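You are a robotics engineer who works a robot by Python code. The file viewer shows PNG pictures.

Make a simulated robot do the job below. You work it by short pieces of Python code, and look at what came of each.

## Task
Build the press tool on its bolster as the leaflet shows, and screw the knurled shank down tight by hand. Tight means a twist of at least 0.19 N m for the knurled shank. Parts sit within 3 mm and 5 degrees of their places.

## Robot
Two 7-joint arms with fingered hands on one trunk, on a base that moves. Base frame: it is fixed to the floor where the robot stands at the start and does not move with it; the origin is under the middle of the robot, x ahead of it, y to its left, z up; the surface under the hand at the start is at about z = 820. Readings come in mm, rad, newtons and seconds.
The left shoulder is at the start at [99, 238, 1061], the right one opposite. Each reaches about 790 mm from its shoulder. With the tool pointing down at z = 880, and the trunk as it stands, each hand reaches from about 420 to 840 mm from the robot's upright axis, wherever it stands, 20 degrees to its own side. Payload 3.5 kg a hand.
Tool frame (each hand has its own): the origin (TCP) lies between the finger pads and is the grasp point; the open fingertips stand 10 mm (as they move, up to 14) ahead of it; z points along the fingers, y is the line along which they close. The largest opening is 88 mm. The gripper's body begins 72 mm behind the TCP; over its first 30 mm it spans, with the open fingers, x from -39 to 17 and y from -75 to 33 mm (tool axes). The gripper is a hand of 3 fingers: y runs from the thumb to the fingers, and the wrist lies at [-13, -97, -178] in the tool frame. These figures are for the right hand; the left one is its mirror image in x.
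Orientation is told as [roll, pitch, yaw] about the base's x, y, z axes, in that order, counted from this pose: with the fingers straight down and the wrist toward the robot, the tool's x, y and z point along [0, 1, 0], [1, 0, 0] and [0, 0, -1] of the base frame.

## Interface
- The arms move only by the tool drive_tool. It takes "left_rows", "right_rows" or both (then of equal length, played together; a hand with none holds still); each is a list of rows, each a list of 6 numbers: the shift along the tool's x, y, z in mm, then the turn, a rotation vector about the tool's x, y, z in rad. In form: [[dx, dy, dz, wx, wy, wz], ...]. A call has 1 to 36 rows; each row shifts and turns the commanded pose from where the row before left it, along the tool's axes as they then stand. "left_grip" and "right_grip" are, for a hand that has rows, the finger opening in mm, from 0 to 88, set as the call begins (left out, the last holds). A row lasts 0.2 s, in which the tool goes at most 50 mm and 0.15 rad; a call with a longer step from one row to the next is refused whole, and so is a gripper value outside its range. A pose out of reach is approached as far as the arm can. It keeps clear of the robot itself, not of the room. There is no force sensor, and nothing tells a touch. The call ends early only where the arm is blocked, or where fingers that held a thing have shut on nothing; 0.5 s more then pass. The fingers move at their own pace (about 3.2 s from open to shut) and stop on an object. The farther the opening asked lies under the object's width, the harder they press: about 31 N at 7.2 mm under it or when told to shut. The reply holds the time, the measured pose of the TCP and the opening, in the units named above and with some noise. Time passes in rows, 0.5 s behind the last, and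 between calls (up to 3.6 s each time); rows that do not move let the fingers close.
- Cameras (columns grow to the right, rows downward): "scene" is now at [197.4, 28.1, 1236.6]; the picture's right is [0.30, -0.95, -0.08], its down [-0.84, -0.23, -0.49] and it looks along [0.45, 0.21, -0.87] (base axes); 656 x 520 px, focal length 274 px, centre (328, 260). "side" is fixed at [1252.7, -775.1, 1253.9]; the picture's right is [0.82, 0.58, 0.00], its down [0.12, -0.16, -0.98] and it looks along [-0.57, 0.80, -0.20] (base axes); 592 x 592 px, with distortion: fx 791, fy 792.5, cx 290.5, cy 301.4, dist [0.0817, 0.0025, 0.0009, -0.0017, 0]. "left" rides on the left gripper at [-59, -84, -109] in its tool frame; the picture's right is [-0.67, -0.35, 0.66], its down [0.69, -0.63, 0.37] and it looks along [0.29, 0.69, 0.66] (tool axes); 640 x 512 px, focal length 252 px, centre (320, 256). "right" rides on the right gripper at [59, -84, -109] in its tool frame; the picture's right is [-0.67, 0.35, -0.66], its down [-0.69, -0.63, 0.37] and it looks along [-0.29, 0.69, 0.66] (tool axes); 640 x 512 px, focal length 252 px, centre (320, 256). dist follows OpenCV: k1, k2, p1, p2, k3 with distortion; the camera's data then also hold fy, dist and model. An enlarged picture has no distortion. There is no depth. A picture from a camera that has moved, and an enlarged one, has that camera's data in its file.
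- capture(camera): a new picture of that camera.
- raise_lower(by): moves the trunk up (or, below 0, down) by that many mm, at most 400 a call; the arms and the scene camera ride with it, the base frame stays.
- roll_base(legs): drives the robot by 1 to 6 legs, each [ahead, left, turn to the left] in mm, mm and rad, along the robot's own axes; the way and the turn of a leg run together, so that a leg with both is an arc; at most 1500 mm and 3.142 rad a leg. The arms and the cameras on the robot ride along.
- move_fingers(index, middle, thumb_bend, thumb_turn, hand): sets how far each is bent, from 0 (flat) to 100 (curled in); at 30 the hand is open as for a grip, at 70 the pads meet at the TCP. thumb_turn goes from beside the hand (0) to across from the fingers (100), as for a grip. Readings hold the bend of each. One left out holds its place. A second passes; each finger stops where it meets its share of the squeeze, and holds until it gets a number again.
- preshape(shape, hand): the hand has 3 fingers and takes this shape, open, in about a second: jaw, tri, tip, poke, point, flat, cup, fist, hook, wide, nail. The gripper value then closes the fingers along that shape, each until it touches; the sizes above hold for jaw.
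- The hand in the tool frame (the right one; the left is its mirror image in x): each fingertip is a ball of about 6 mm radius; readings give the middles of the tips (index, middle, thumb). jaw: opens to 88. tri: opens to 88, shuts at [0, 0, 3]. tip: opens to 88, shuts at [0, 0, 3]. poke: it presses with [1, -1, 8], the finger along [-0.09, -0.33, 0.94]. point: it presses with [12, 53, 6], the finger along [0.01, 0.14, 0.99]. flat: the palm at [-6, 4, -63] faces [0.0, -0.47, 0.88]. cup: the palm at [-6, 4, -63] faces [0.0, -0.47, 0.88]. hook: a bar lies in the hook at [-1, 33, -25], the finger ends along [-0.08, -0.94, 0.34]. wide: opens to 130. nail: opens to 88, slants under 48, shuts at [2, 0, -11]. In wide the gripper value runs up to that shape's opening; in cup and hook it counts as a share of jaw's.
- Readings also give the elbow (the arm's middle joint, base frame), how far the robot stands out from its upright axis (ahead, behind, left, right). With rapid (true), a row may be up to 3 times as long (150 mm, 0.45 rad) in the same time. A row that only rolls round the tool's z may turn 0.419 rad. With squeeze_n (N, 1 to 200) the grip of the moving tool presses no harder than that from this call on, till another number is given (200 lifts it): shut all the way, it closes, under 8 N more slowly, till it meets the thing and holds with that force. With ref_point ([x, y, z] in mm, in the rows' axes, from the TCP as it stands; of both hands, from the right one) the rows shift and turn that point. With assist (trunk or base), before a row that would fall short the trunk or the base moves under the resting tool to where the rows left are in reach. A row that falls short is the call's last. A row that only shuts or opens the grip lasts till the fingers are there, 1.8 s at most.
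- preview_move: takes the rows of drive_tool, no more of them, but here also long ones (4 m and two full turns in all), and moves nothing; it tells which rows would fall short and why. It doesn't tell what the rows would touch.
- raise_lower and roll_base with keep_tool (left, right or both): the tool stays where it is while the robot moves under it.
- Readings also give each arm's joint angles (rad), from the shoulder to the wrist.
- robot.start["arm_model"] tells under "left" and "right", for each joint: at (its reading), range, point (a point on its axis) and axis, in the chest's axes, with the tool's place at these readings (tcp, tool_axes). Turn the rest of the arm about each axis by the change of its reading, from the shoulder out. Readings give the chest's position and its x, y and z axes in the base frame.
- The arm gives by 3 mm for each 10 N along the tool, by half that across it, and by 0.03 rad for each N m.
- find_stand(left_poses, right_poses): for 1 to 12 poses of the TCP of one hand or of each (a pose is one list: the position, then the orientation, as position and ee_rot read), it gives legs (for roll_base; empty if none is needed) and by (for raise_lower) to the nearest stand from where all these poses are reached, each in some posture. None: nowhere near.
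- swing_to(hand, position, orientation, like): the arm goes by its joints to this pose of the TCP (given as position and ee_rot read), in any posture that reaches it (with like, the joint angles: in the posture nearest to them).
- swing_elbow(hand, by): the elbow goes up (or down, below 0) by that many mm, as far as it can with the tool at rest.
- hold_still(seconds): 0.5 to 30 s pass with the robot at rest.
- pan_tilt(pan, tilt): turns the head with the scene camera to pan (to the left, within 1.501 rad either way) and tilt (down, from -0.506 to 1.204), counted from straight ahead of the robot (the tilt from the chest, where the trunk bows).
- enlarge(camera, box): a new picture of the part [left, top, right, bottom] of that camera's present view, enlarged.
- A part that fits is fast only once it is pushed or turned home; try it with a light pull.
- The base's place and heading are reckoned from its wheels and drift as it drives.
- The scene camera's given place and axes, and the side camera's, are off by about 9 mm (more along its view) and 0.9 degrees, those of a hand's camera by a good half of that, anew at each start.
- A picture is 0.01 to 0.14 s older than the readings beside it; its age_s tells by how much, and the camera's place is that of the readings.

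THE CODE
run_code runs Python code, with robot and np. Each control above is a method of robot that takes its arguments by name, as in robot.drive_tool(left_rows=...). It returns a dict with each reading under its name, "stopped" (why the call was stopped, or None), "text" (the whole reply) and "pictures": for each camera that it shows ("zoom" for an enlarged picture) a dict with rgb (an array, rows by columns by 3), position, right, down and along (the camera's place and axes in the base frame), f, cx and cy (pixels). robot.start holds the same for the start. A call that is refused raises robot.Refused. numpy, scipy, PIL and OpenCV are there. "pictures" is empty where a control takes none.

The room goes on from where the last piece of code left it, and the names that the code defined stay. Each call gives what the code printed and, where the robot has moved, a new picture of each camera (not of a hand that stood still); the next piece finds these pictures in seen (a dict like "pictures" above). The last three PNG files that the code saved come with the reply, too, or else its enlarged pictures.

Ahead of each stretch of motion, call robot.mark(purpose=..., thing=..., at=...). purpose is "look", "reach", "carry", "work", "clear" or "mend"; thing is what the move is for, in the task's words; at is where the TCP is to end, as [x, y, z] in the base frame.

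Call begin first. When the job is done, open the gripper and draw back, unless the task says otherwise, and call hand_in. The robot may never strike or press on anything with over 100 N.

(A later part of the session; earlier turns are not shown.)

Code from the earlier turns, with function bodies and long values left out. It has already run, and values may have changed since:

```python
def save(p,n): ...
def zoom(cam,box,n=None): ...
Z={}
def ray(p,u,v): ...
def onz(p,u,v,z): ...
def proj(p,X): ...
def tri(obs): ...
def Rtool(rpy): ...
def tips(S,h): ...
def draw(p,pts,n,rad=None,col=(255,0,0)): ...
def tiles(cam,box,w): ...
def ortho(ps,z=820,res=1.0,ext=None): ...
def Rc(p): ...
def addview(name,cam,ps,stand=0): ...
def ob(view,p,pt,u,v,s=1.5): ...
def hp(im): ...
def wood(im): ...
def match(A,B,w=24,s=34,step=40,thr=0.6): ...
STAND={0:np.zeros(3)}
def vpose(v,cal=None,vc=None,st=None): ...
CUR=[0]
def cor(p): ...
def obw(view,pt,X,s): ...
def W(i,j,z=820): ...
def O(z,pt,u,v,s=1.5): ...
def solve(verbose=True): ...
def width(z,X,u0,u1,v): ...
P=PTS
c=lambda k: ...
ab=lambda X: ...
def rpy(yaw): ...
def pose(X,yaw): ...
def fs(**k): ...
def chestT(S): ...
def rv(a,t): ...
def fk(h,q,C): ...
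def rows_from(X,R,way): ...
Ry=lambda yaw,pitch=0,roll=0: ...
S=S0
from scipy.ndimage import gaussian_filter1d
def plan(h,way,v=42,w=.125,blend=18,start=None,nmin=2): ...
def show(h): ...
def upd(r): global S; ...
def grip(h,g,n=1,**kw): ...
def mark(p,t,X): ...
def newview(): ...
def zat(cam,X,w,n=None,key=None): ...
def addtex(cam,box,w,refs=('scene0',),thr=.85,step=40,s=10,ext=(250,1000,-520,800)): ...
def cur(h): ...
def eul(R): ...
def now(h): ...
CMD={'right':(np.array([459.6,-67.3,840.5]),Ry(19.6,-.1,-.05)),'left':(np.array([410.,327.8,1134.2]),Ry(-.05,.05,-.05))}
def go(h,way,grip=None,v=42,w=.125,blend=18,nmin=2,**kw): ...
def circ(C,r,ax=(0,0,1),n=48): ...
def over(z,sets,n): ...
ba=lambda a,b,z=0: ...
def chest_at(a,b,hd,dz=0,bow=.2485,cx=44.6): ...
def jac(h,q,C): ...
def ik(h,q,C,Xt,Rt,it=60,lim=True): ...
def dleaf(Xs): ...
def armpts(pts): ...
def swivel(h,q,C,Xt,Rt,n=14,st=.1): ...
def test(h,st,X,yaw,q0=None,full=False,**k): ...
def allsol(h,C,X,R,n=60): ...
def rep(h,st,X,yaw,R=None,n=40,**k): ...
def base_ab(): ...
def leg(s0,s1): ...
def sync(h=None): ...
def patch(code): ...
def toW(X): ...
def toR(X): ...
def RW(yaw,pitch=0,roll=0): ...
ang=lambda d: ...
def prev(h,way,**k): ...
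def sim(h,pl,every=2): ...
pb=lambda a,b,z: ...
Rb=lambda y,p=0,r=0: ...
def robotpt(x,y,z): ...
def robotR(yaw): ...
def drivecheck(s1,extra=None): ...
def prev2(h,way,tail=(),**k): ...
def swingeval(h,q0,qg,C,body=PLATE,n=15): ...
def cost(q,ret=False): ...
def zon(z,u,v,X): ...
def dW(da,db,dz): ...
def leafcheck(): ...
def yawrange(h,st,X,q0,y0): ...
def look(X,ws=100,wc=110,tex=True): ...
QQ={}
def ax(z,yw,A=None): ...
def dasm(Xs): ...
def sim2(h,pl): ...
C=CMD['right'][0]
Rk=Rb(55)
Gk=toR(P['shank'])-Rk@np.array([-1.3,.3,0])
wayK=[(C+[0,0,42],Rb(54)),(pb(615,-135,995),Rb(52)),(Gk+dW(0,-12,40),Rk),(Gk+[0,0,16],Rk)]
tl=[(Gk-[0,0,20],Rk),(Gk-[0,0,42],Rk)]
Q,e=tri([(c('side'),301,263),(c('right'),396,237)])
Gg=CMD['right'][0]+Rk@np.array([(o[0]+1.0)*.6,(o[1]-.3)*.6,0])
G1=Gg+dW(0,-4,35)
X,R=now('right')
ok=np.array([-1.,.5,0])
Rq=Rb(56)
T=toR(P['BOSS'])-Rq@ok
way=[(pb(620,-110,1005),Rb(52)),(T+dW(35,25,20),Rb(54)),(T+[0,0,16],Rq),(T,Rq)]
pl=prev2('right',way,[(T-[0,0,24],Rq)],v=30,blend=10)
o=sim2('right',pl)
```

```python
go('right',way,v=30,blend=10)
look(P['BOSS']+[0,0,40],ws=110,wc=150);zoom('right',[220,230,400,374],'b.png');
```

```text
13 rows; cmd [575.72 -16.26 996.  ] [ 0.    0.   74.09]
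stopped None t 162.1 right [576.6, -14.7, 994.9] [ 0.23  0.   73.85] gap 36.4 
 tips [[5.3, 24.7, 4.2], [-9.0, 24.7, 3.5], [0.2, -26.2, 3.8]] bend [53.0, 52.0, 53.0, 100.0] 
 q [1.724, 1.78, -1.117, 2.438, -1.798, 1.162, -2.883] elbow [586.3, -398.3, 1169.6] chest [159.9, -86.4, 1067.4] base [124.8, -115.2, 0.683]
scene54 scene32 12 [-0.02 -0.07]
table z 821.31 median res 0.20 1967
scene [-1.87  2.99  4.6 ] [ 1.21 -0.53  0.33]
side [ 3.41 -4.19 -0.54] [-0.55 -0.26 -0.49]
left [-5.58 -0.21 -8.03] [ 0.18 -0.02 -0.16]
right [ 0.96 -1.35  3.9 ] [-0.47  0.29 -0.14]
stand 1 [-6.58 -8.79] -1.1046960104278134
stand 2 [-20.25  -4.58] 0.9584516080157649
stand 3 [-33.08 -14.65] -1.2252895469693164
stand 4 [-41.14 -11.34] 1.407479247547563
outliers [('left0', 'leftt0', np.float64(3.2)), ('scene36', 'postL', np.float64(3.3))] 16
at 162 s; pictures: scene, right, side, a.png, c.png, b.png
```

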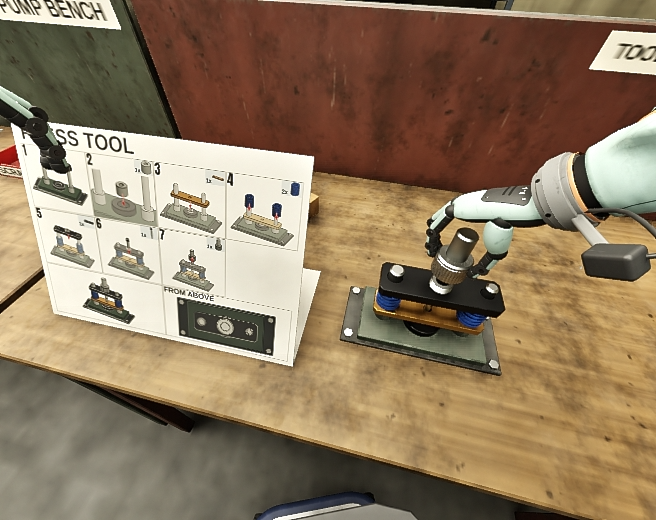

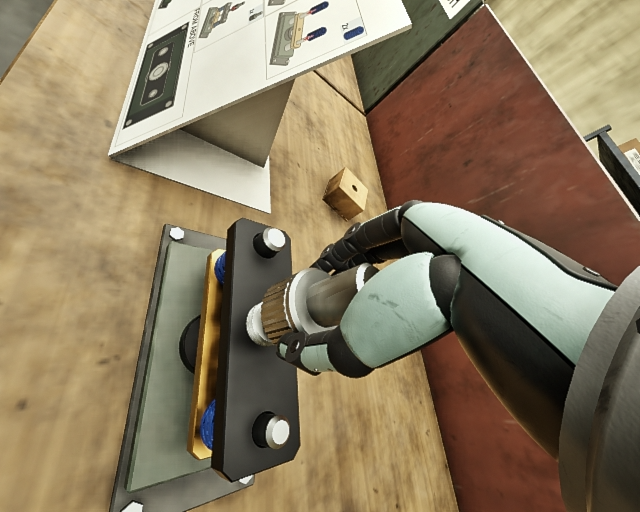

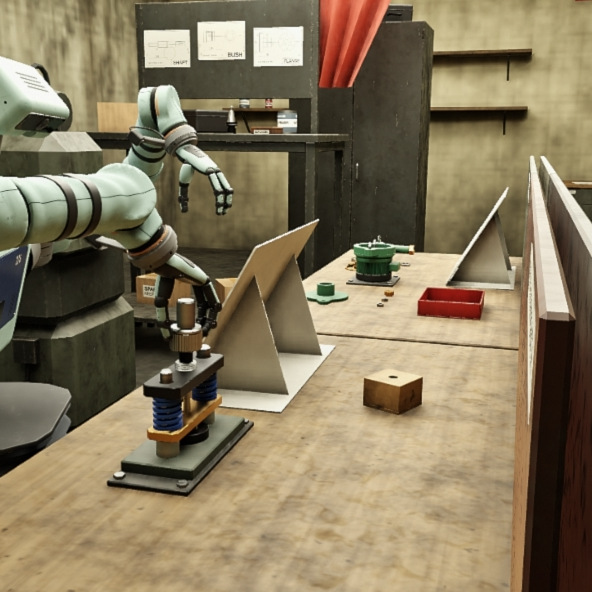

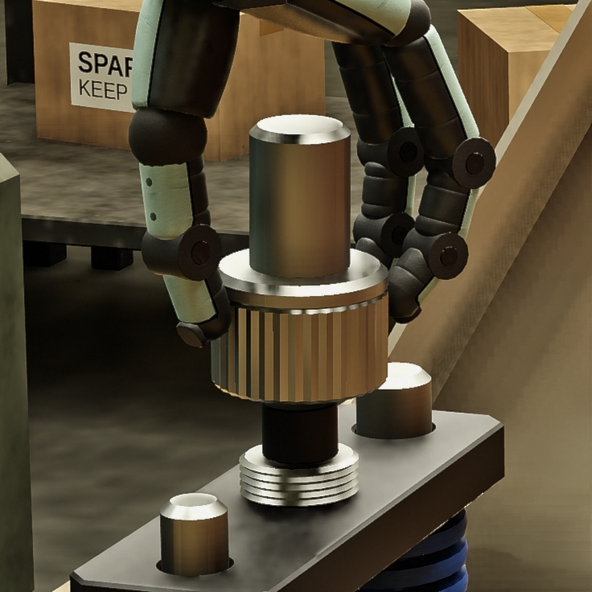

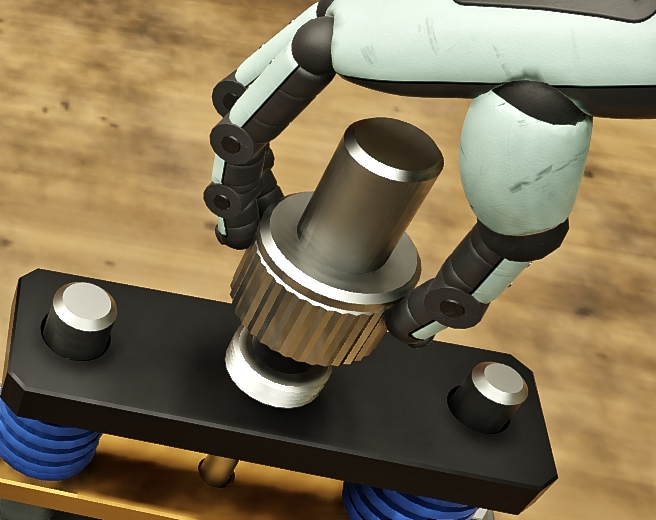

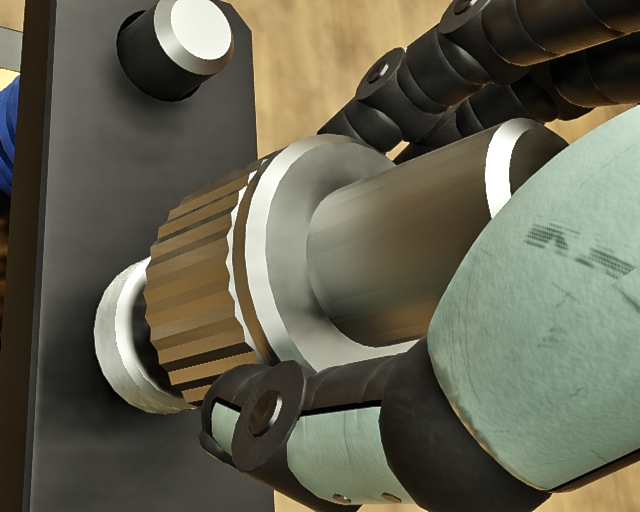

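```python
for nm,a,b in [('top',(299.5,124),(396,145)),('col',(300,266),(341,240))]:
    Q,e=tri([(c('side'),*a),(c('scene'),*b)]);QQ[nm]=Q;print(nm,ab(Q-P['BOSS']),e)
u=QQ['top']-QQ['col'];u/=np.linalg.norm(u);print(ab(u),ab(QQ['top']-65.3*u-P['BOSS']))
def shk(Tp,u): return [np.vstack([circ(Tp,10.3,u),circ(Tp-36*u,12.5,u),circ(Tp-36*u,19.3,u),circ(Tp-64*u,22,u)]),circ(P['BOSS']-[0,0,1.5],14.8)]
for z,n in [('side','a'),('scene','b')]: over(z,shk(QQ['top'],u),n+'.png')
```

```text
top [ 1.96 -0.09 85.16] [0.02 0.02]
col [ 1.36  0.44 48.95] [0.33 0.33]
[ 0.02 -0.01  1.  ] [ 0.87  0.86 19.88]
at 162 s; pictures: a.png, b.png
```

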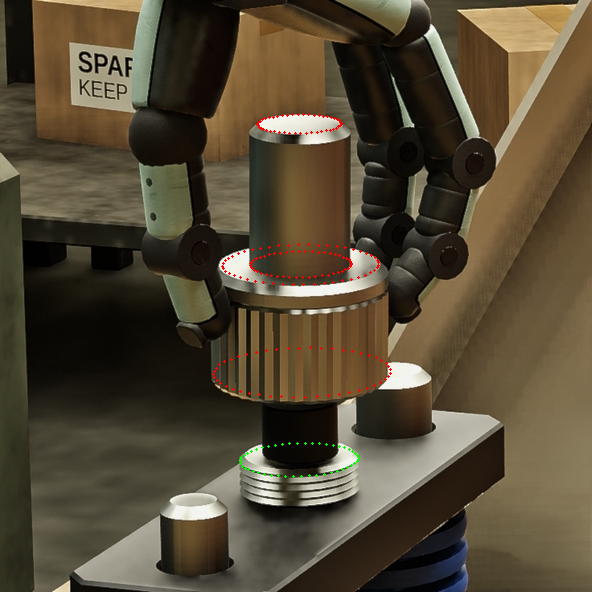

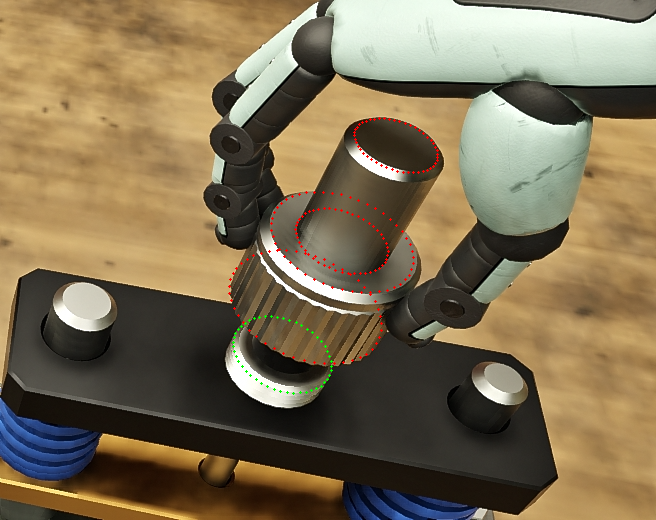

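```python
C=CMD['right'][0]+dW(-.9,-.5,0)
go('right',[(C-[0,0,4],Rq),(C-[0,0,23],Rq)],v=5,blend=.5)
look(P['BOSS']+[0,0,25],ws=110,wc=150,tex=False);zoom('right',[220,230,400,374],'b.png');print([l for l in S['text'].split('\n') if 'allow' in l])
op=ok;A0=CMD['right'][0]+Rq@op;z0=CMD['right'][0][2]
def arc(y0,y1,z0,z1,step=12):
    n=2
    while True:
        k=np.arange(n)+.5;sp=np.minimum(1,np.minimum(k,n-k)/1.5)
        if sp.sum()*step>=abs(y1-y0):break
        n+=1
    return [ax(z0+(z1-z0)*t,y0+(y1-y0)*t) for t in np.cumsum(sp)/sp.sum()]
pl=arc(56,-110,z0,z0,8);print(robot.preview_move(right_rows=rows_from(*CMD['right'],pl))['text']);sim('right',pl,2);o=sim2('right',pl)
```

```text
7 rows; cmd [575.02 -17.02 973.  ] [ 0.    0.   74.09]
stopped None t 164.0 right [575.2, -14.9, 973.2] [ 0.11  0.   73.85] gap 38.4 
 tips [[5.0, 25.3, 3.5], [-8.8, 25.1, 2.3], [0.0, -27.2, 2.2]] bend [53.0, 53.0, 52.0, 100.0] 
 q [1.669, 1.777, -1.143, 2.466, -1.862, 1.103, -2.833] elbow [590.4, -399.4, 1165.6] chest [159.4, -86.5, 1067.5] base [124.8, -115.2, 0.683]
["right joints allow a turn about the tool's z of: [0.175, 0.0]"]
right hand would fall short: row 5 (row 5: joint 4, 5 at its end (1 is at the shoulder); short by 3.0 mm and 0.07 rad; another posture of the arm reaches the last pose; with assist the robot looks for a place from which the rows are in reach)
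right fingertips at the last pose, as now bent (base frame): [[581.0, -40.0, 969.0], [567.0, -39.0, 969.0], [578.0, 13.0, 970.0]]
0 0.000 [ 1.67  1.77 -1.15  2.48 -1.91  1.12 -2.78] el [ 395. -559. 1162.] clear 256
2 0.032 [ 1.69  1.71 -1.13  2.51 -2.14  1.35 -2.45] el [ 409. -548. 1161.] clear 249
4 0.070 [ 1.69  1.6  -1.08  2.51 -2.34  1.66 -2.23] el [ 433. -527. 1155.] clear 238
6 0.055 [ 1.72  1.48 -1.08  2.51 -2.51  2.   -2.09] el [ 458. -499. 1152.] clear 225
8 0.000 [ 1.82  1.36 -1.17  2.51 -2.63  2.28 -1.96] el [ 476. -468. 1158.] clear 215
10 0.000 [ 1.9   1.27 -1.27  2.45 -2.7   2.5  -1.83] el [ 487. -439. 1168.] clear 199
12 0.000 [ 1.96  1.2  -1.35  2.36 -2.72  2.67 -1.71] el [ 493. -416. 1176.] clear 182
14 0.000 [ 2.    1.14 -1.4   2.26 -2.72  2.82 -1.6 ] el [ 497. -399. 1180.] clear 165
16 0.001 [ 2.03  1.1  -1.46  2.16 -2.63  2.86 -1.42] el [ 498. -387. 1185.] clear 145
18 0.001 [ 2.04  1.08 -1.5   2.06 -2.5   2.86 -1.22] el [ 499. -381. 1186.] clear 126
20 0.001 [ 2.02  1.08 -1.49  1.97 -2.39  2.86 -1.01] el [ 501. -380. 1180.] clear 115
22 0.001 [ 1.98  1.08 -1.47  1.92 -2.32  2.86 -0.87] el [ 503. -382. 1173.] clear 113
[[256 253 249 244 238 232 225 220 215 207 199 191 182 174 165 155 145 135 126 120 115 113 113]
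 [151 156 162 168 174 181 173 157 141 126 110  96  83  72  66  64  67  76  87 101 117 133 139]
 [140 140 143 145 146 146 146 146 146 146 145 145 144 143 142 141 140 140 140 140 140 140 140]
 [  0   3   7  11  13  15  15  16  15  14  12   9   6   2   0   0   0   0   0   0   0   0   0]] [ 1.98  1.08 -1.47  1.92 -2.32  2.86 -0.87]
at 164 s; pictures: scene, right, side, a.png, c.png, b.png
```

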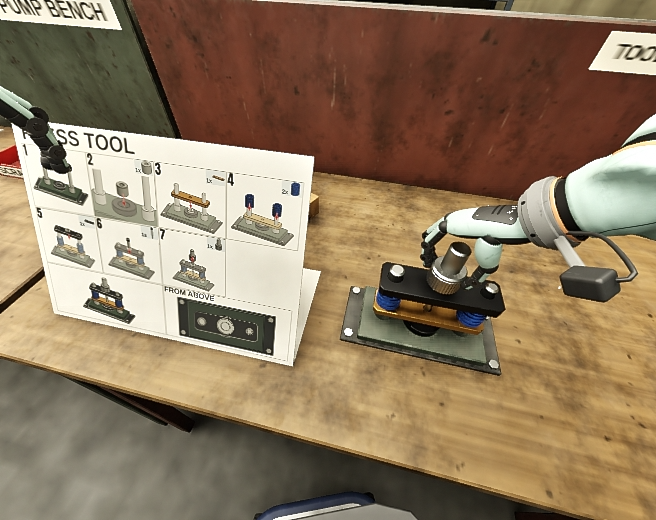

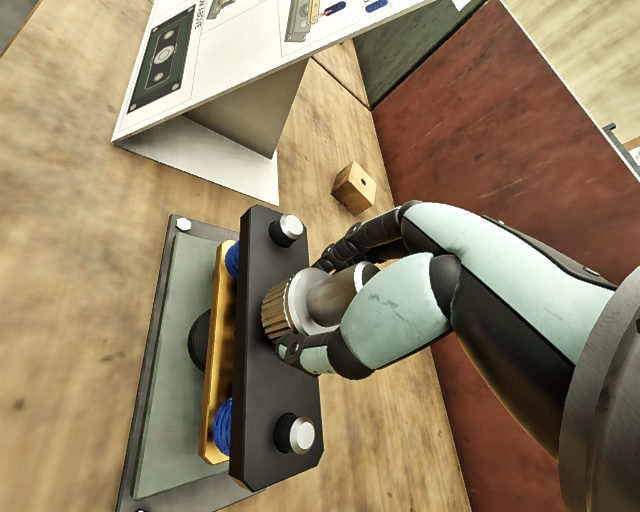

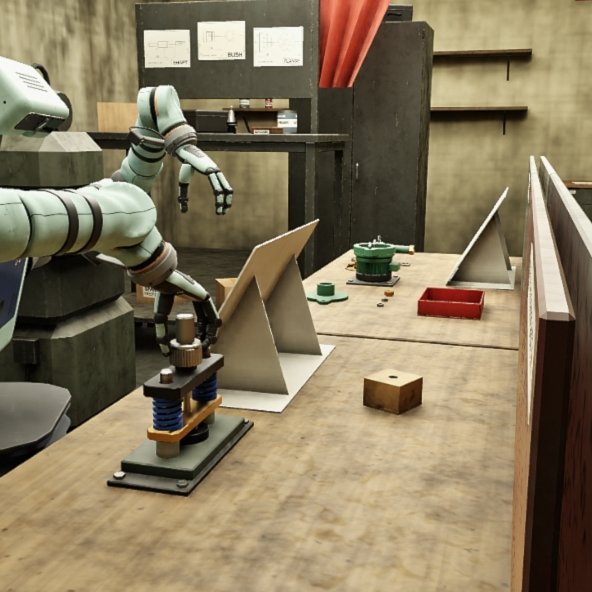

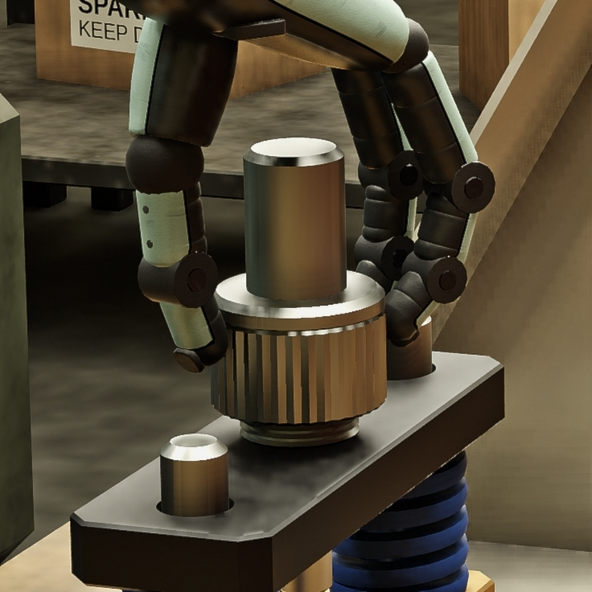

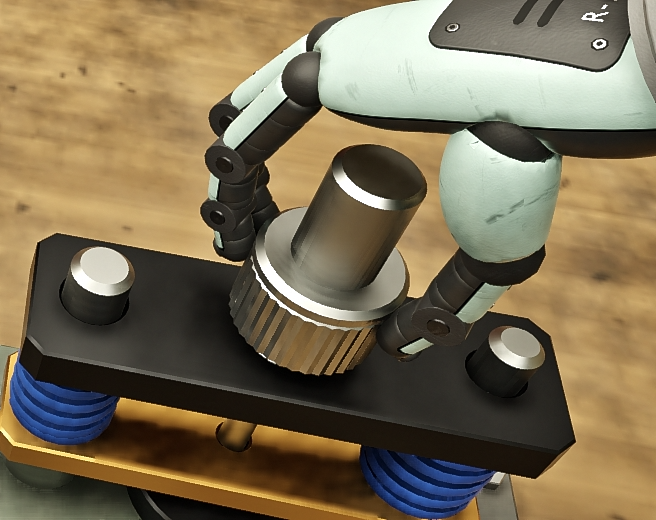

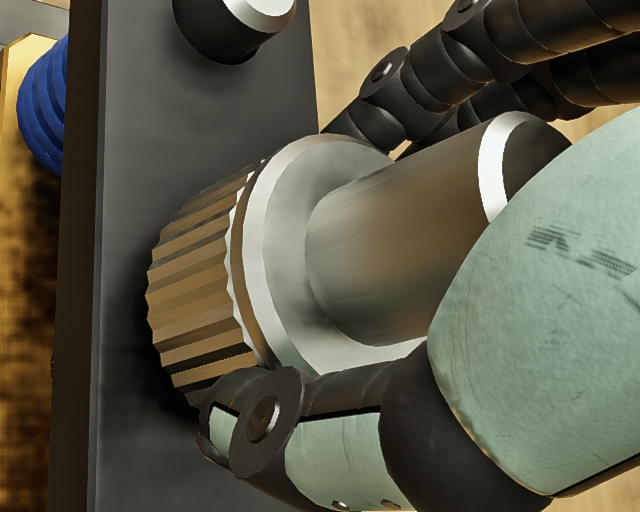

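```python
for nm,a,b in [('top',(294.5,147),(381,173)),('col',(297,287),(333,256))]:
    Q,e=tri([(c('side'),*a),(c('scene'),*b)]);QQ[nm]=Q;print(nm,ab(Q-P['BOSS']),e)
b0=base_ab();print(b0);XS=np.r_[P['BOSS'][:2],970]
for da,dl in [(-35,0),(-50,0),(-40,-30),(-70,0)]:
    h=np.radians(b0[2]);st=(b0[0]+da*np.cos(h)-dl*np.sin(h),b0[1]+da*np.sin(h)+dl*np.cos(h),b0[2]);print(da,dl,yawrange('right',st,XS,S['right_joint angles'],56))
def shankz(n='a.png'):
    p=zoom('side',[138,296,236,394],n);p.update(cam='side',view='side0');Z['sz']=p;g=p['rgb'].astype(float).mean(-1)
    u,v=proj(cor(p),P['BOSS']+[0,0,60]);u=int(u);v=int(v);w=g[v-45:v+45,u-60:u+60]>225
    from scipy.ndimage import label
    lb,k=label(w)
    if not k: return None
    m=lb==(np.bincount(lb.ravel())[1:].argmax()+1);yy,xx=np.nonzero(m);uu,vv=xx.mean()+u-60+.5,yy.mean()+v-45+.5
    z=zon('sz',uu,vv,P['BOSS']);print('shank top px %.1f %.1f n %d -> over boss %.2f'%(uu,vv,m.sum(),z-P['BOSS'][2]));return z
shankz();
```

```text
top [-0.12  0.23 63.91] [0.14 0.14]
col [ 0.14  0.21 28.14] [0.27 0.27]
[  40.29 -145.21   21.04]
-35 0 [(56, [1.7, 1.7, -1.2, 2.3, -1.9, 1.1, -2.9], 1151), (-76, [2.1, 1.1, -1.5, 2.0, -2.6, 2.8, -1.4], 1182)]
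-50 0 [(56, [1.7, 1.6, -1.2, 2.3, -1.9, 1.1, -2.9], 1148), (-82, [2.1, 1.0, -1.6, 1.9, -2.6, 2.8, -1.4], 1181)]
-40 -30 [(62, [1.7, 1.6, -1.2, 2.3, -1.9, 1.1, -3.0], 1144), (-82, [2.1, 0.9, -1.5, 1.9, -2.5, 2.8, -1.3], 1181)]
-70 0 [(56, [1.7, 1.6, -1.2, 2.2, -1.9, 1.1, -3.0], 1144), (-88, [2.1, 1.0, -1.6, 1.7, -2.6, 2.9, -1.4], 1180)]
shank top px 271.4 114.9 n 921 -> over boss 64.52
at 164 s; pictures: a.png
```

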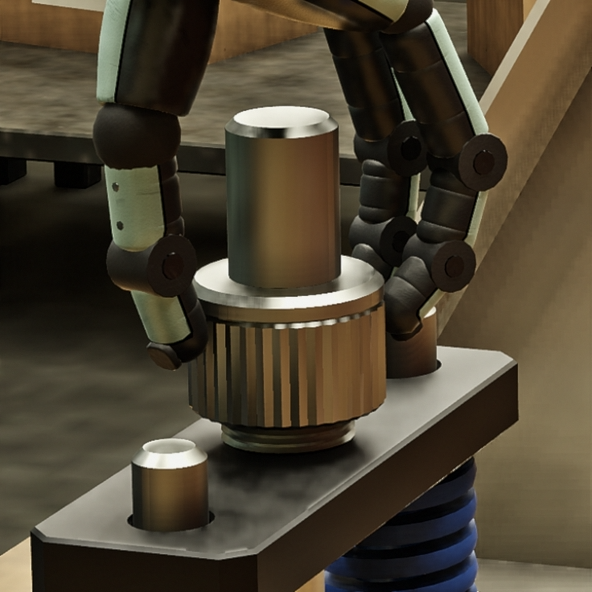

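```python
mark('work','knurled shank',CMD['right'][0]-[0,0,8])
upd(robot.roll_base(legs=[[-45,-15,0]],keep_tool='right'));show('right');print([l for l in S['text'].split('\n') if 'allow' in l])
STAND[5]=STAND[4].copy();CUR[0]=5
look(P['BOSS']+[0,0,25],ws=110,wc=150);addtex('right',[0,0,400,300],200,refs=('scene13',),s=10,step=50);zoom('right',[220,230,400,374],'b.png');shankz();X,R=now('right');print(R.T@(toR(P['BOSS'])-X),CMD['right'][0])
pl=arc(56,-80,z0,z0,12);print(len(pl),robot.preview_move(right_rows=rows_from(*CMD['right'],pl+arc(-80,56,z0,z0,16)))['text'])
```

```text
stopped None t 165.9 right [575.4, -16.5, 972.1] [ 0.06 -0.11 73.8 ] gap 37.6 
 tips [[5.0, 25.3, 3.5], [-8.8, 25.1, 2.3], [0.5, -26.4, 3.4]] bend [53.0, 53.0, 53.0, 100.0] 
 q [1.71, 1.618, -1.201, 2.314, -1.922, 1.138, -2.848] elbow [589.9, -401.3, 1155.5] chest [134.2, -129.1, 1067.0] base [98.1, -161.7, 0.68]
[]
scene56 scene32 2 [0.19 0.91]
table z 821.31 median res 0.20 1971
scene [-1.88  3.02  4.61] [ 1.21 -0.53  0.33]
side [ 3.41 -4.19 -0.55] [-0.55 -0.26 -0.49]
left [-5.58 -0.2  -8.04] [ 0.18 -0.02 -0.16]
right [ 0.96 -1.35  3.9 ] [-0.47  0.29 -0.14]
stand 1 [-6.58 -8.79] -1.1049098486192548
stand 2 [-20.24  -4.57] 0.958129650151182
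stand 3 [-33.08 -14.65] -1.225540176760301
stand 4 [-41.13 -11.32] 1.4069703209136872
stand 5 [-40.7  -10.92] 1.4597323592996405
outliers [('left0', 'leftt0', np.float64(3.2)), ('scene36', 'postL', np.float64(3.3))] 16
right56 scene13 4 [-0.86  0.11]
shank top px 273.7 116.2 n 1181 -> over boss 64.21
now right [575.2  -17.28 974.12] [ 0.19 -0.01 73.85]
[-1.09  0.62 20.77] [575.02 -17.02 973.  ]
13 every row is in reach
right fingertips at the last pose, as now bent (base frame): [[576.0, 9.0, 970.0], [590.0, 5.0, 970.0], [567.0, -41.0, 970.0]]
at 166 s; pictures: scene, left, side, c.png, b.png, a.png
```

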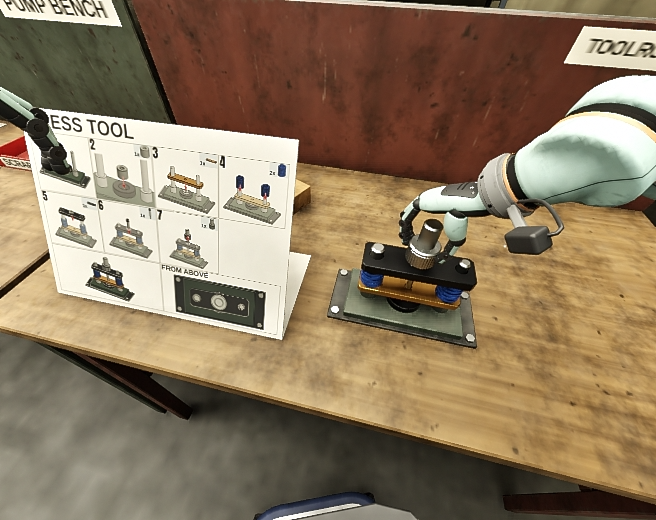

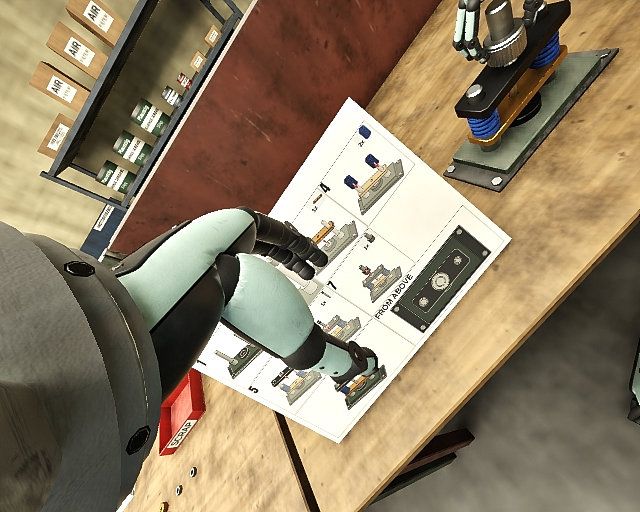

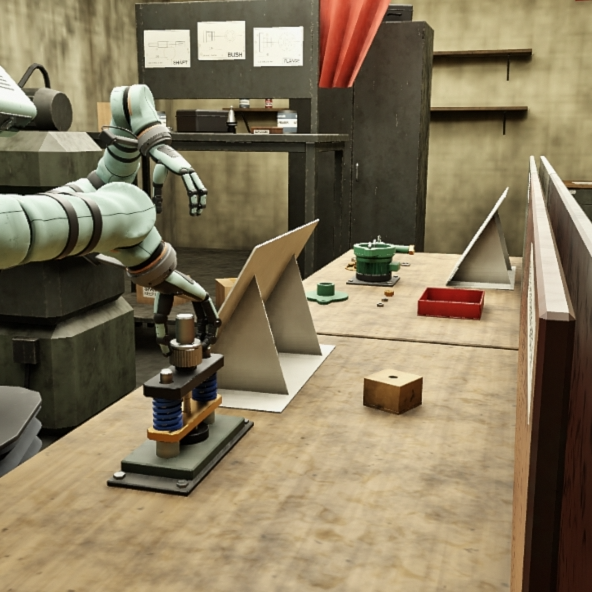

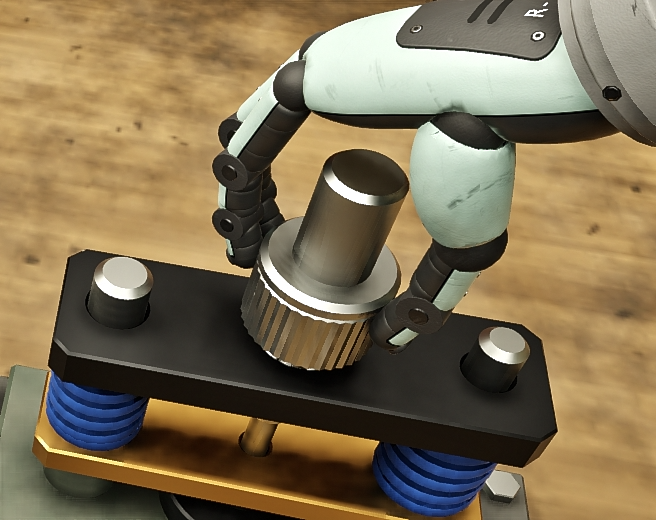

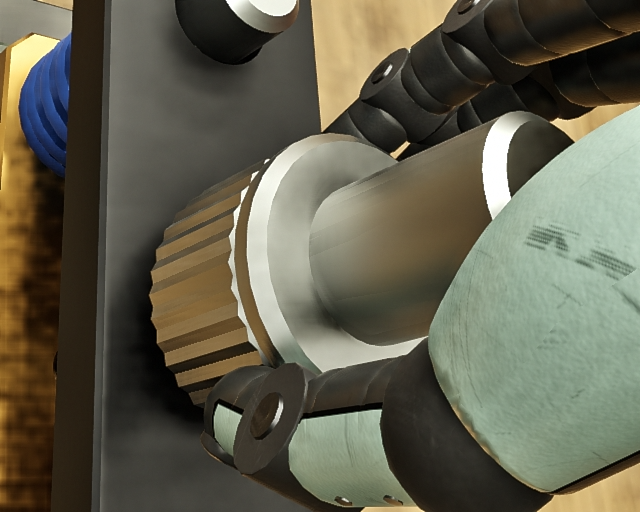

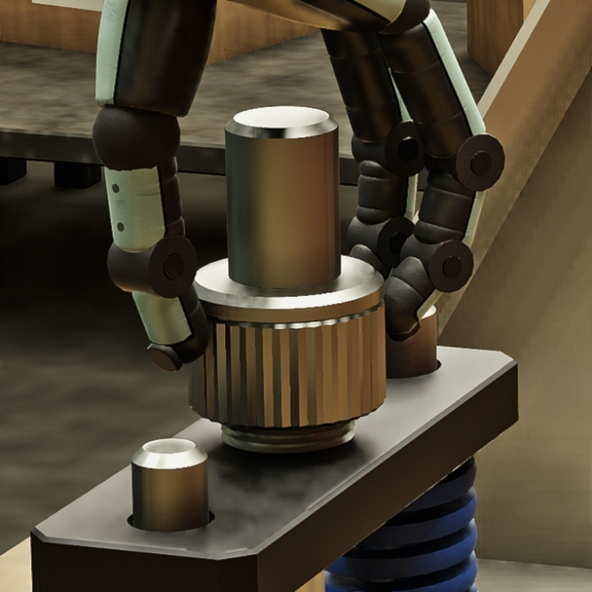

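```python
A0=(toR(P['BOSS'])+A0)/2;print(A0,toR(P['BOSS']))
def play(h,pl,**kw):
    upd(robot.drive_tool(**{h+'_rows':rows_from(*CMD[h],pl)},**kw));CMD[h]=pl[-1]
    print(len(pl),'rows; cmd',CMD[h][0],eul(CMD[h][1]));show(h)
STEP=14
try: play('right',arc(56,-76,z0,z0-1.5,STEP))
except robot.Refused as ex:
    print(ex);STEP=8.4;play('right',arc(56,-76,z0,z0-1.5,STEP))
newview();shankz();zoom('right',[220,230,400,374],'b.png');zat('left',P['BOSS']+[0,0,15],110,'c.png');X,R=now('right');print(R.T@(toR(P['BOSS'])-X))
```

```text
[576.24 -16.89 963.17] [576.36 -16.97 953.34]
11 rows; cmd [576.82 -15.94 971.5 ] [  0.     0.   -57.96]
stopped None t 168.6 right [577.1, -14.4, 971.9] [ -0.06  -0.34 -58.44] gap 37.6 
 tips [[5.0, 25.3, 3.5], [-8.5, 24.5, 3.9], [0.9, -25.5, 1.6]] bend [52.0, 52.0, 52.0, 100.0] 
 q [2.213, 0.988, -1.728, 1.913, -2.257, 2.501, -1.169] elbow [588.6, -208.9, 1220.5] chest [134.2, -127.6, 1067.1] base [98.2, -161.6, 0.68]
shank top px 256.1 134.9 n 68 -> over boss 60.07
now right [577.48 -15.47 972.36] [  0.09  -0.24 -58.38]
[-1.77  0.61 19.02]
at 169 s; pictures: scene, right, side, a.png, b.png, c.png
```

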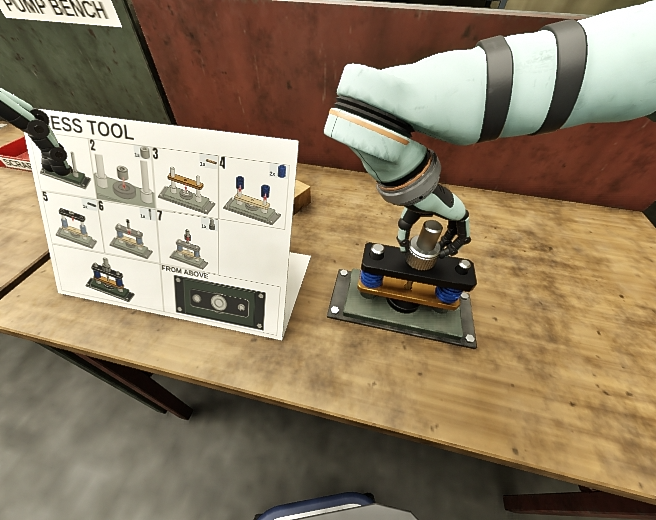

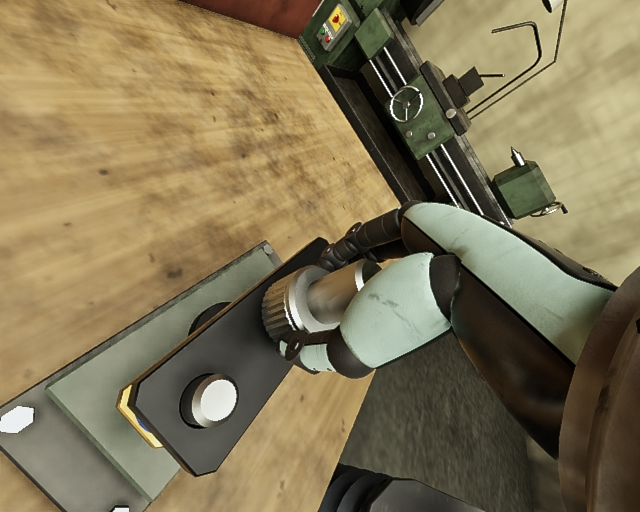

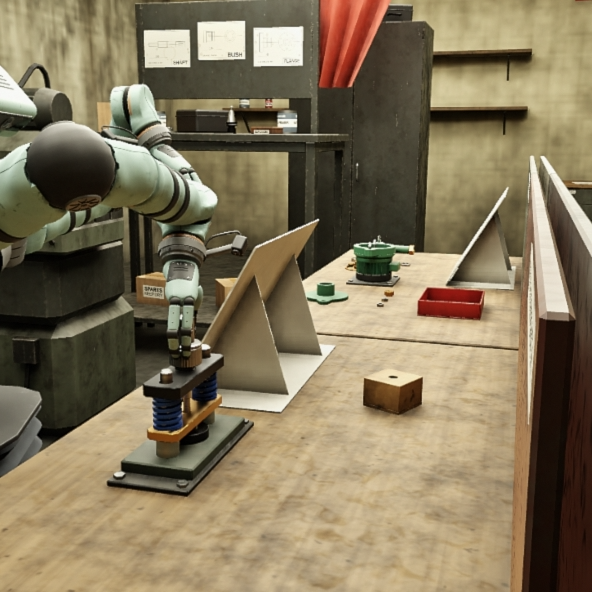

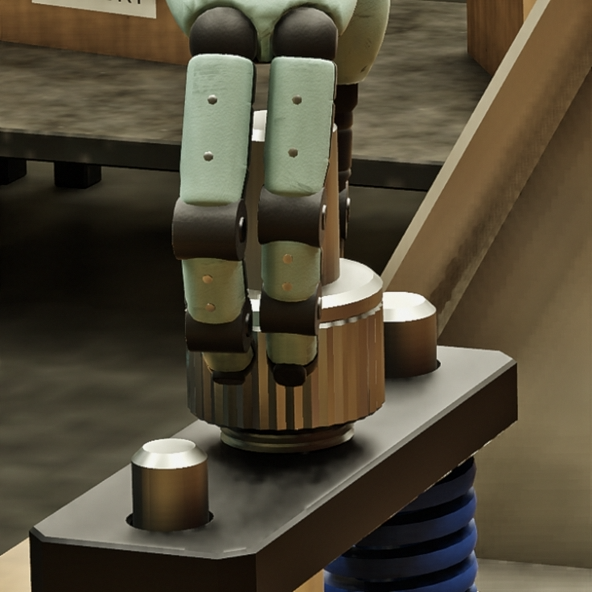

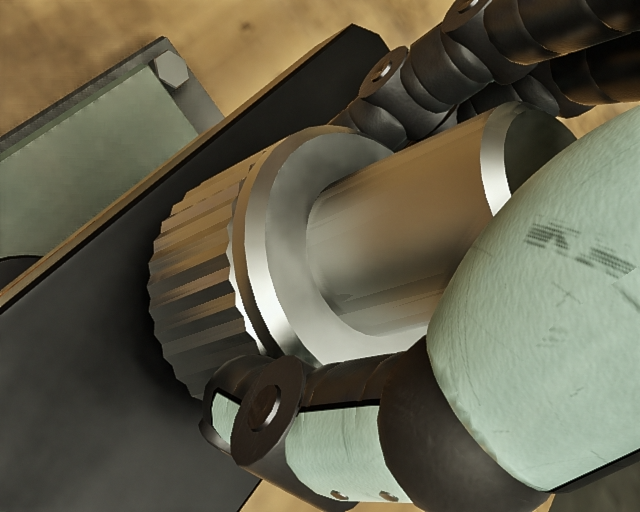

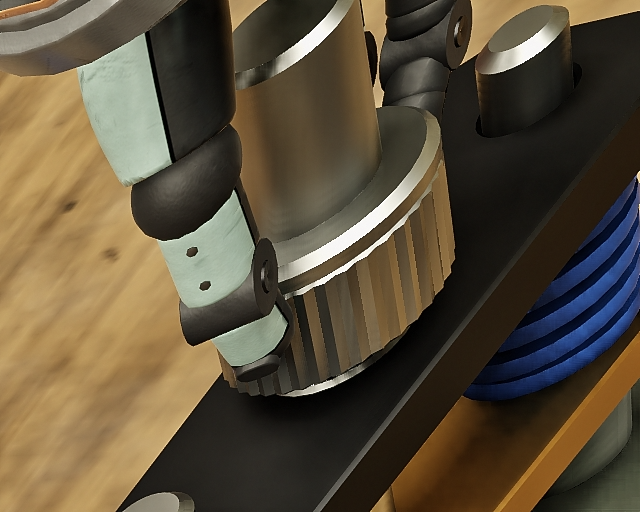

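```python
zc=CMD['right'][0][2]
for ye in (-125,-155,-185):
    pl=arc(-76,ye,zc,zc,14)+arc(ye,57,zc,zc,14);print(ye,len(pl),robot.preview_move(right_rows=rows_from(*CMD['right'],pl))['text'].split('\n')[0])
pl=arc(-76,-185,zc,zc,14);sim('right',pl,1);o=sim2('right',pl)
```

```text
-125 20 every row is in reach
-155 24 every row is in reach
-185 29 every row is in reach
0 0.001 [ 2.2   0.98 -1.72  1.88 -2.25  2.52 -1.14] el [ 455. -376. 1215.] clear 129
1 0.000 [ 2.17  0.97 -1.71  1.8  -2.21  2.59 -1.04] el [ 459. -373. 1208.] clear 117
2 0.000 [ 2.12  0.96 -1.68  1.72 -2.18  2.66 -0.92] el [ 463. -373. 1198.] clear 112
3 0.000 [ 2.07  0.97 -1.62  1.66 -2.15  2.71 -0.78] el [ 468. -377. 1185.] clear 115
4 0.000 [ 1.99  0.98 -1.54  1.6  -2.12  2.75 -0.62] el [ 473. -384. 1169.] clear 124
5 0.000 [ 1.89  1.   -1.41  1.57 -2.1   2.77 -0.42] el [ 477. -395. 1148.] clear 137
6 0.000 [ 1.77  1.02 -1.24  1.55 -2.08  2.76 -0.18] el [ 480. -407. 1123.] clear 152
7 0.000 [ 1.64  1.02 -1.04  1.55 -2.08  2.73  0.08] el [ 481. -419. 1095.] clear 166
8 0.000 [ 1.5   1.01 -0.83  1.57 -2.08  2.69  0.36] el [ 480. -429. 1065.] clear 180
9 0.000 [ 1.45  1.   -0.77  1.58 -2.08  2.67  0.46] el [ 479. -432. 1055.] clear 184
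[[129 117 112 115 124 137 152 166 180 184]
 [ 80 103 129 153 166 173 182 191 188 185]
 [138 138 138 138 139 140 141 143 144 142]
 [  0   0   0   0   1   7  11  14  14  14]] [ 1.45  1.   -0.77  1.58 -2.08  2.67  0.46]
at 169 s; pictures: scene, side
```

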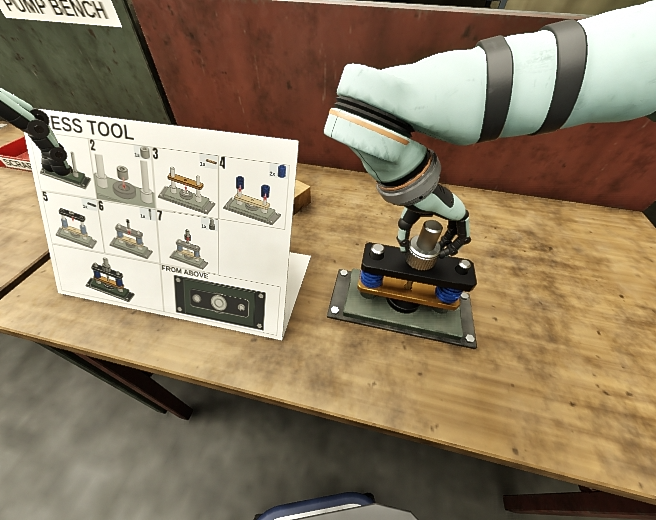

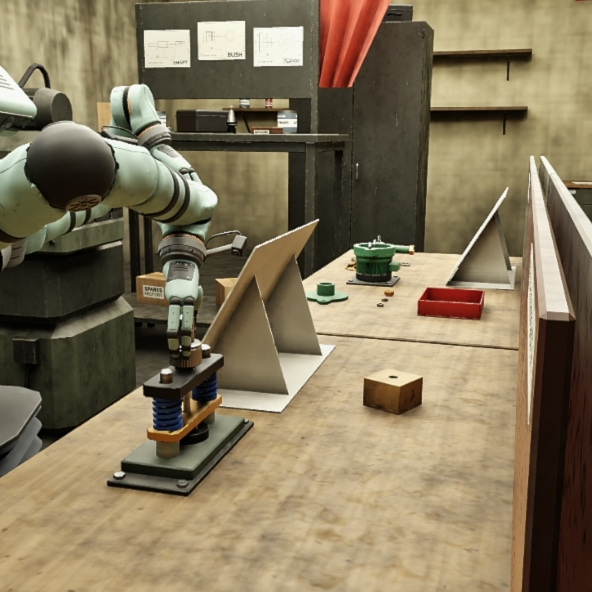

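```python
ZS=[];REFI={}
def shankz(n='a.png'):
    p=zoom('side',[138,296,236,394],n);g=p['rgb'].astype(np.float32).mean(-1);ZS.append(g)
    def edge(u0,u1,v0,v1,sg):
        pr=gaussian_filter1d(g[v0:v1,u0:u1].mean(1),.8);d=sg*np.diff(pr);k=int(d.argmax());k=min(max(k,1),len(d)-2);return v0+k+1+.5*(d[k-1]-d[k+1])/(d[k-1]-2*d[k]+d[k+1])
    print('top edge px %.1f'%edge(274,288,95,160,1),'knurl bottom px %.1f'%edge(355,370,405,470,-1),'plate edge %.1f'%edge(90,180,535,570,-1))
play('right',arc(-76,-184,zc,zc-.7,STEP))
newview();shankz();zoom('right',[220,230,400,374],'b.png');X,R=now('right');print(R.T@(toR(P['BOSS'])-X))
zc=CMD['right'][0][2];print(robot.preview_move(right_rows=rows_from(*CMD['right'],arc(-184,56,zc,zc,18)+arc(56,-184,zc,zc,16)))['text'].split('\n')[0])
```

```text
10 rows; cmd [576.97 -17.74 970.8 ] [   0.      0.   -165.96]
stopped None t 171.0 right [577.7, -17.4, 971.2] [  -0.06    0.   -166.56] gap 37.2 
 tips [[5.7, 25.1, 3.2], [-7.9, 24.5, 3.9], [-0.2, -26.3, 2.8]] bend [53.0, 53.0, 53.0, 100.0] 
 q [1.731, 1.145, -1.222, 1.6, -1.59, 2.255, 0.583] elbow [623.9, -268.3, 1126.3] chest [132.7, -128.9, 1067.0] base [98.1, -161.6, 0.68]
top edge px 111.9 knurl bottom px 437.9 plate edge 549.0
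now right [577.13 -17.7  973.32] [  -0.22    0.01 -166.42]
[-0.81  0.58 19.98]
every row is in reach
at 171 s; pictures: scene, right, side, a.png, b.png
```

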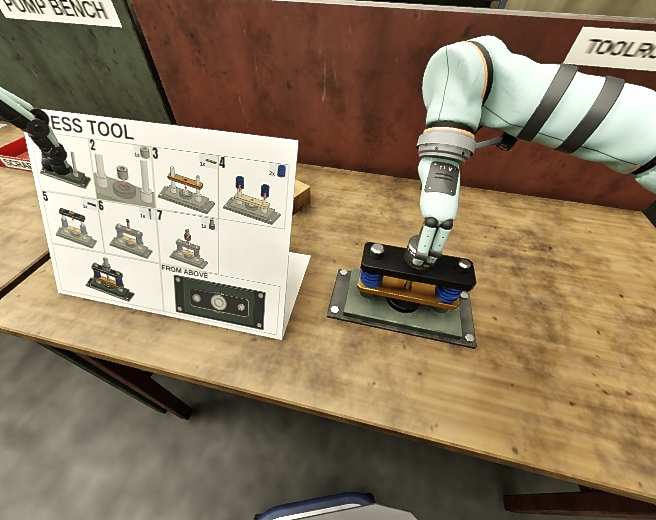

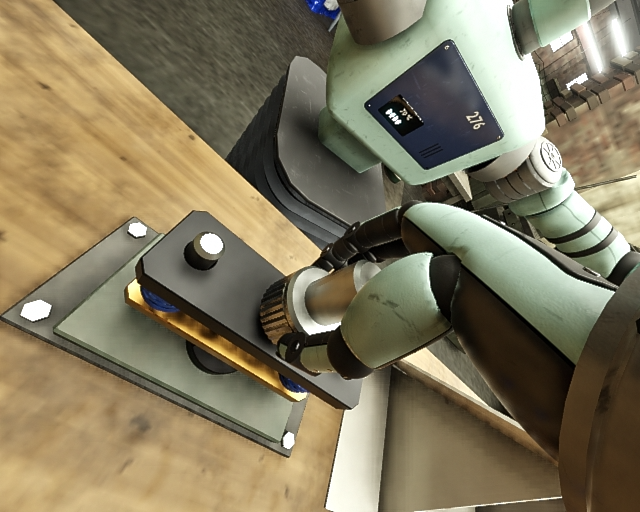

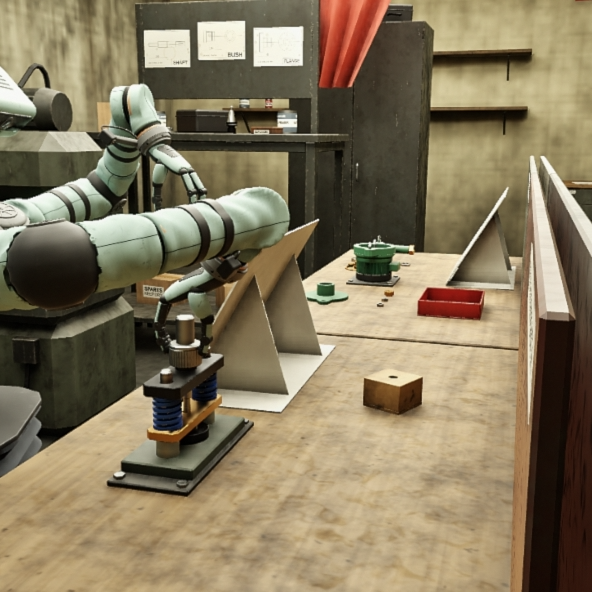

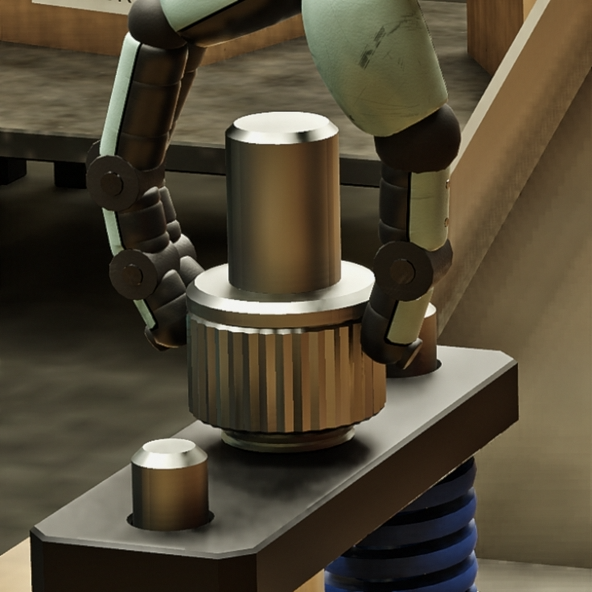

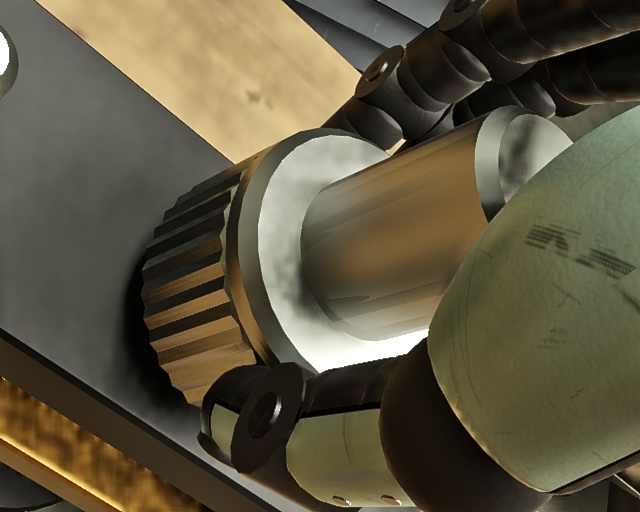

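```python
def back(y0,y1=56):
    zc=CMD['right'][0][2]
    grip('right',55)
    play('right',arc(y0,y1,zc,zc,18))
back(-184)
newview();shankz();X,R=now('right');print(R.T@(toR(P['BOSS'])-X))
zoom('scene',[65,250,145,314],'b.png');zoom('left',[325,355,405,419],'c.png');
```

```text
stopped None t 172.2 right [577.1, -16.2, 969.2] [  -0.17    0.11 -166.27] gap 54.5 
 tips [[6.6, 33.2, 3.2], [-8.4, 33.0, 3.5], [0.0, -33.7, 2.7]] bend [45.0, 45.0, 45.0, 99.0] 
 q [1.73, 1.145, -1.222, 1.604, -1.59, 2.251, 0.583] elbow [624.3, -269.5, 1125.6] chest [133.0, -127.5, 1067.4] base [98.2, -161.5, 0.68]
15 rows; cmd [575.14 -17.1  970.8 ] [ 0.    0.   74.04]
stopped None t 175.8 right [574.2, -16.4, 970.3] [ 0.29 -0.46 73.68] gap 54.5 
 tips [[6.6, 33.2, 3.2], [-8.4, 33.0, 3.5], [0.0, -33.7, 2.7]] bend [45.0, 45.0, 45.0, 99.0] 
 q [2.196, 1.63, -1.784, 2.321, -1.862, 0.939, -2.765] elbow [575.5, -396.7, 1194.7] chest [132.7, -127.6, 1066.7] base [98.2, -161.6, 0.68]
top edge px 111.9 knurl bottom px 435.4 plate edge 548.7
now right [575.4  -16.76 971.  ] [ 0.22 -0.36 73.61]
[-1.04 -0.04 17.65]
at 176 s; pictures: scene, right, side, a.png, b.png, c.png
```

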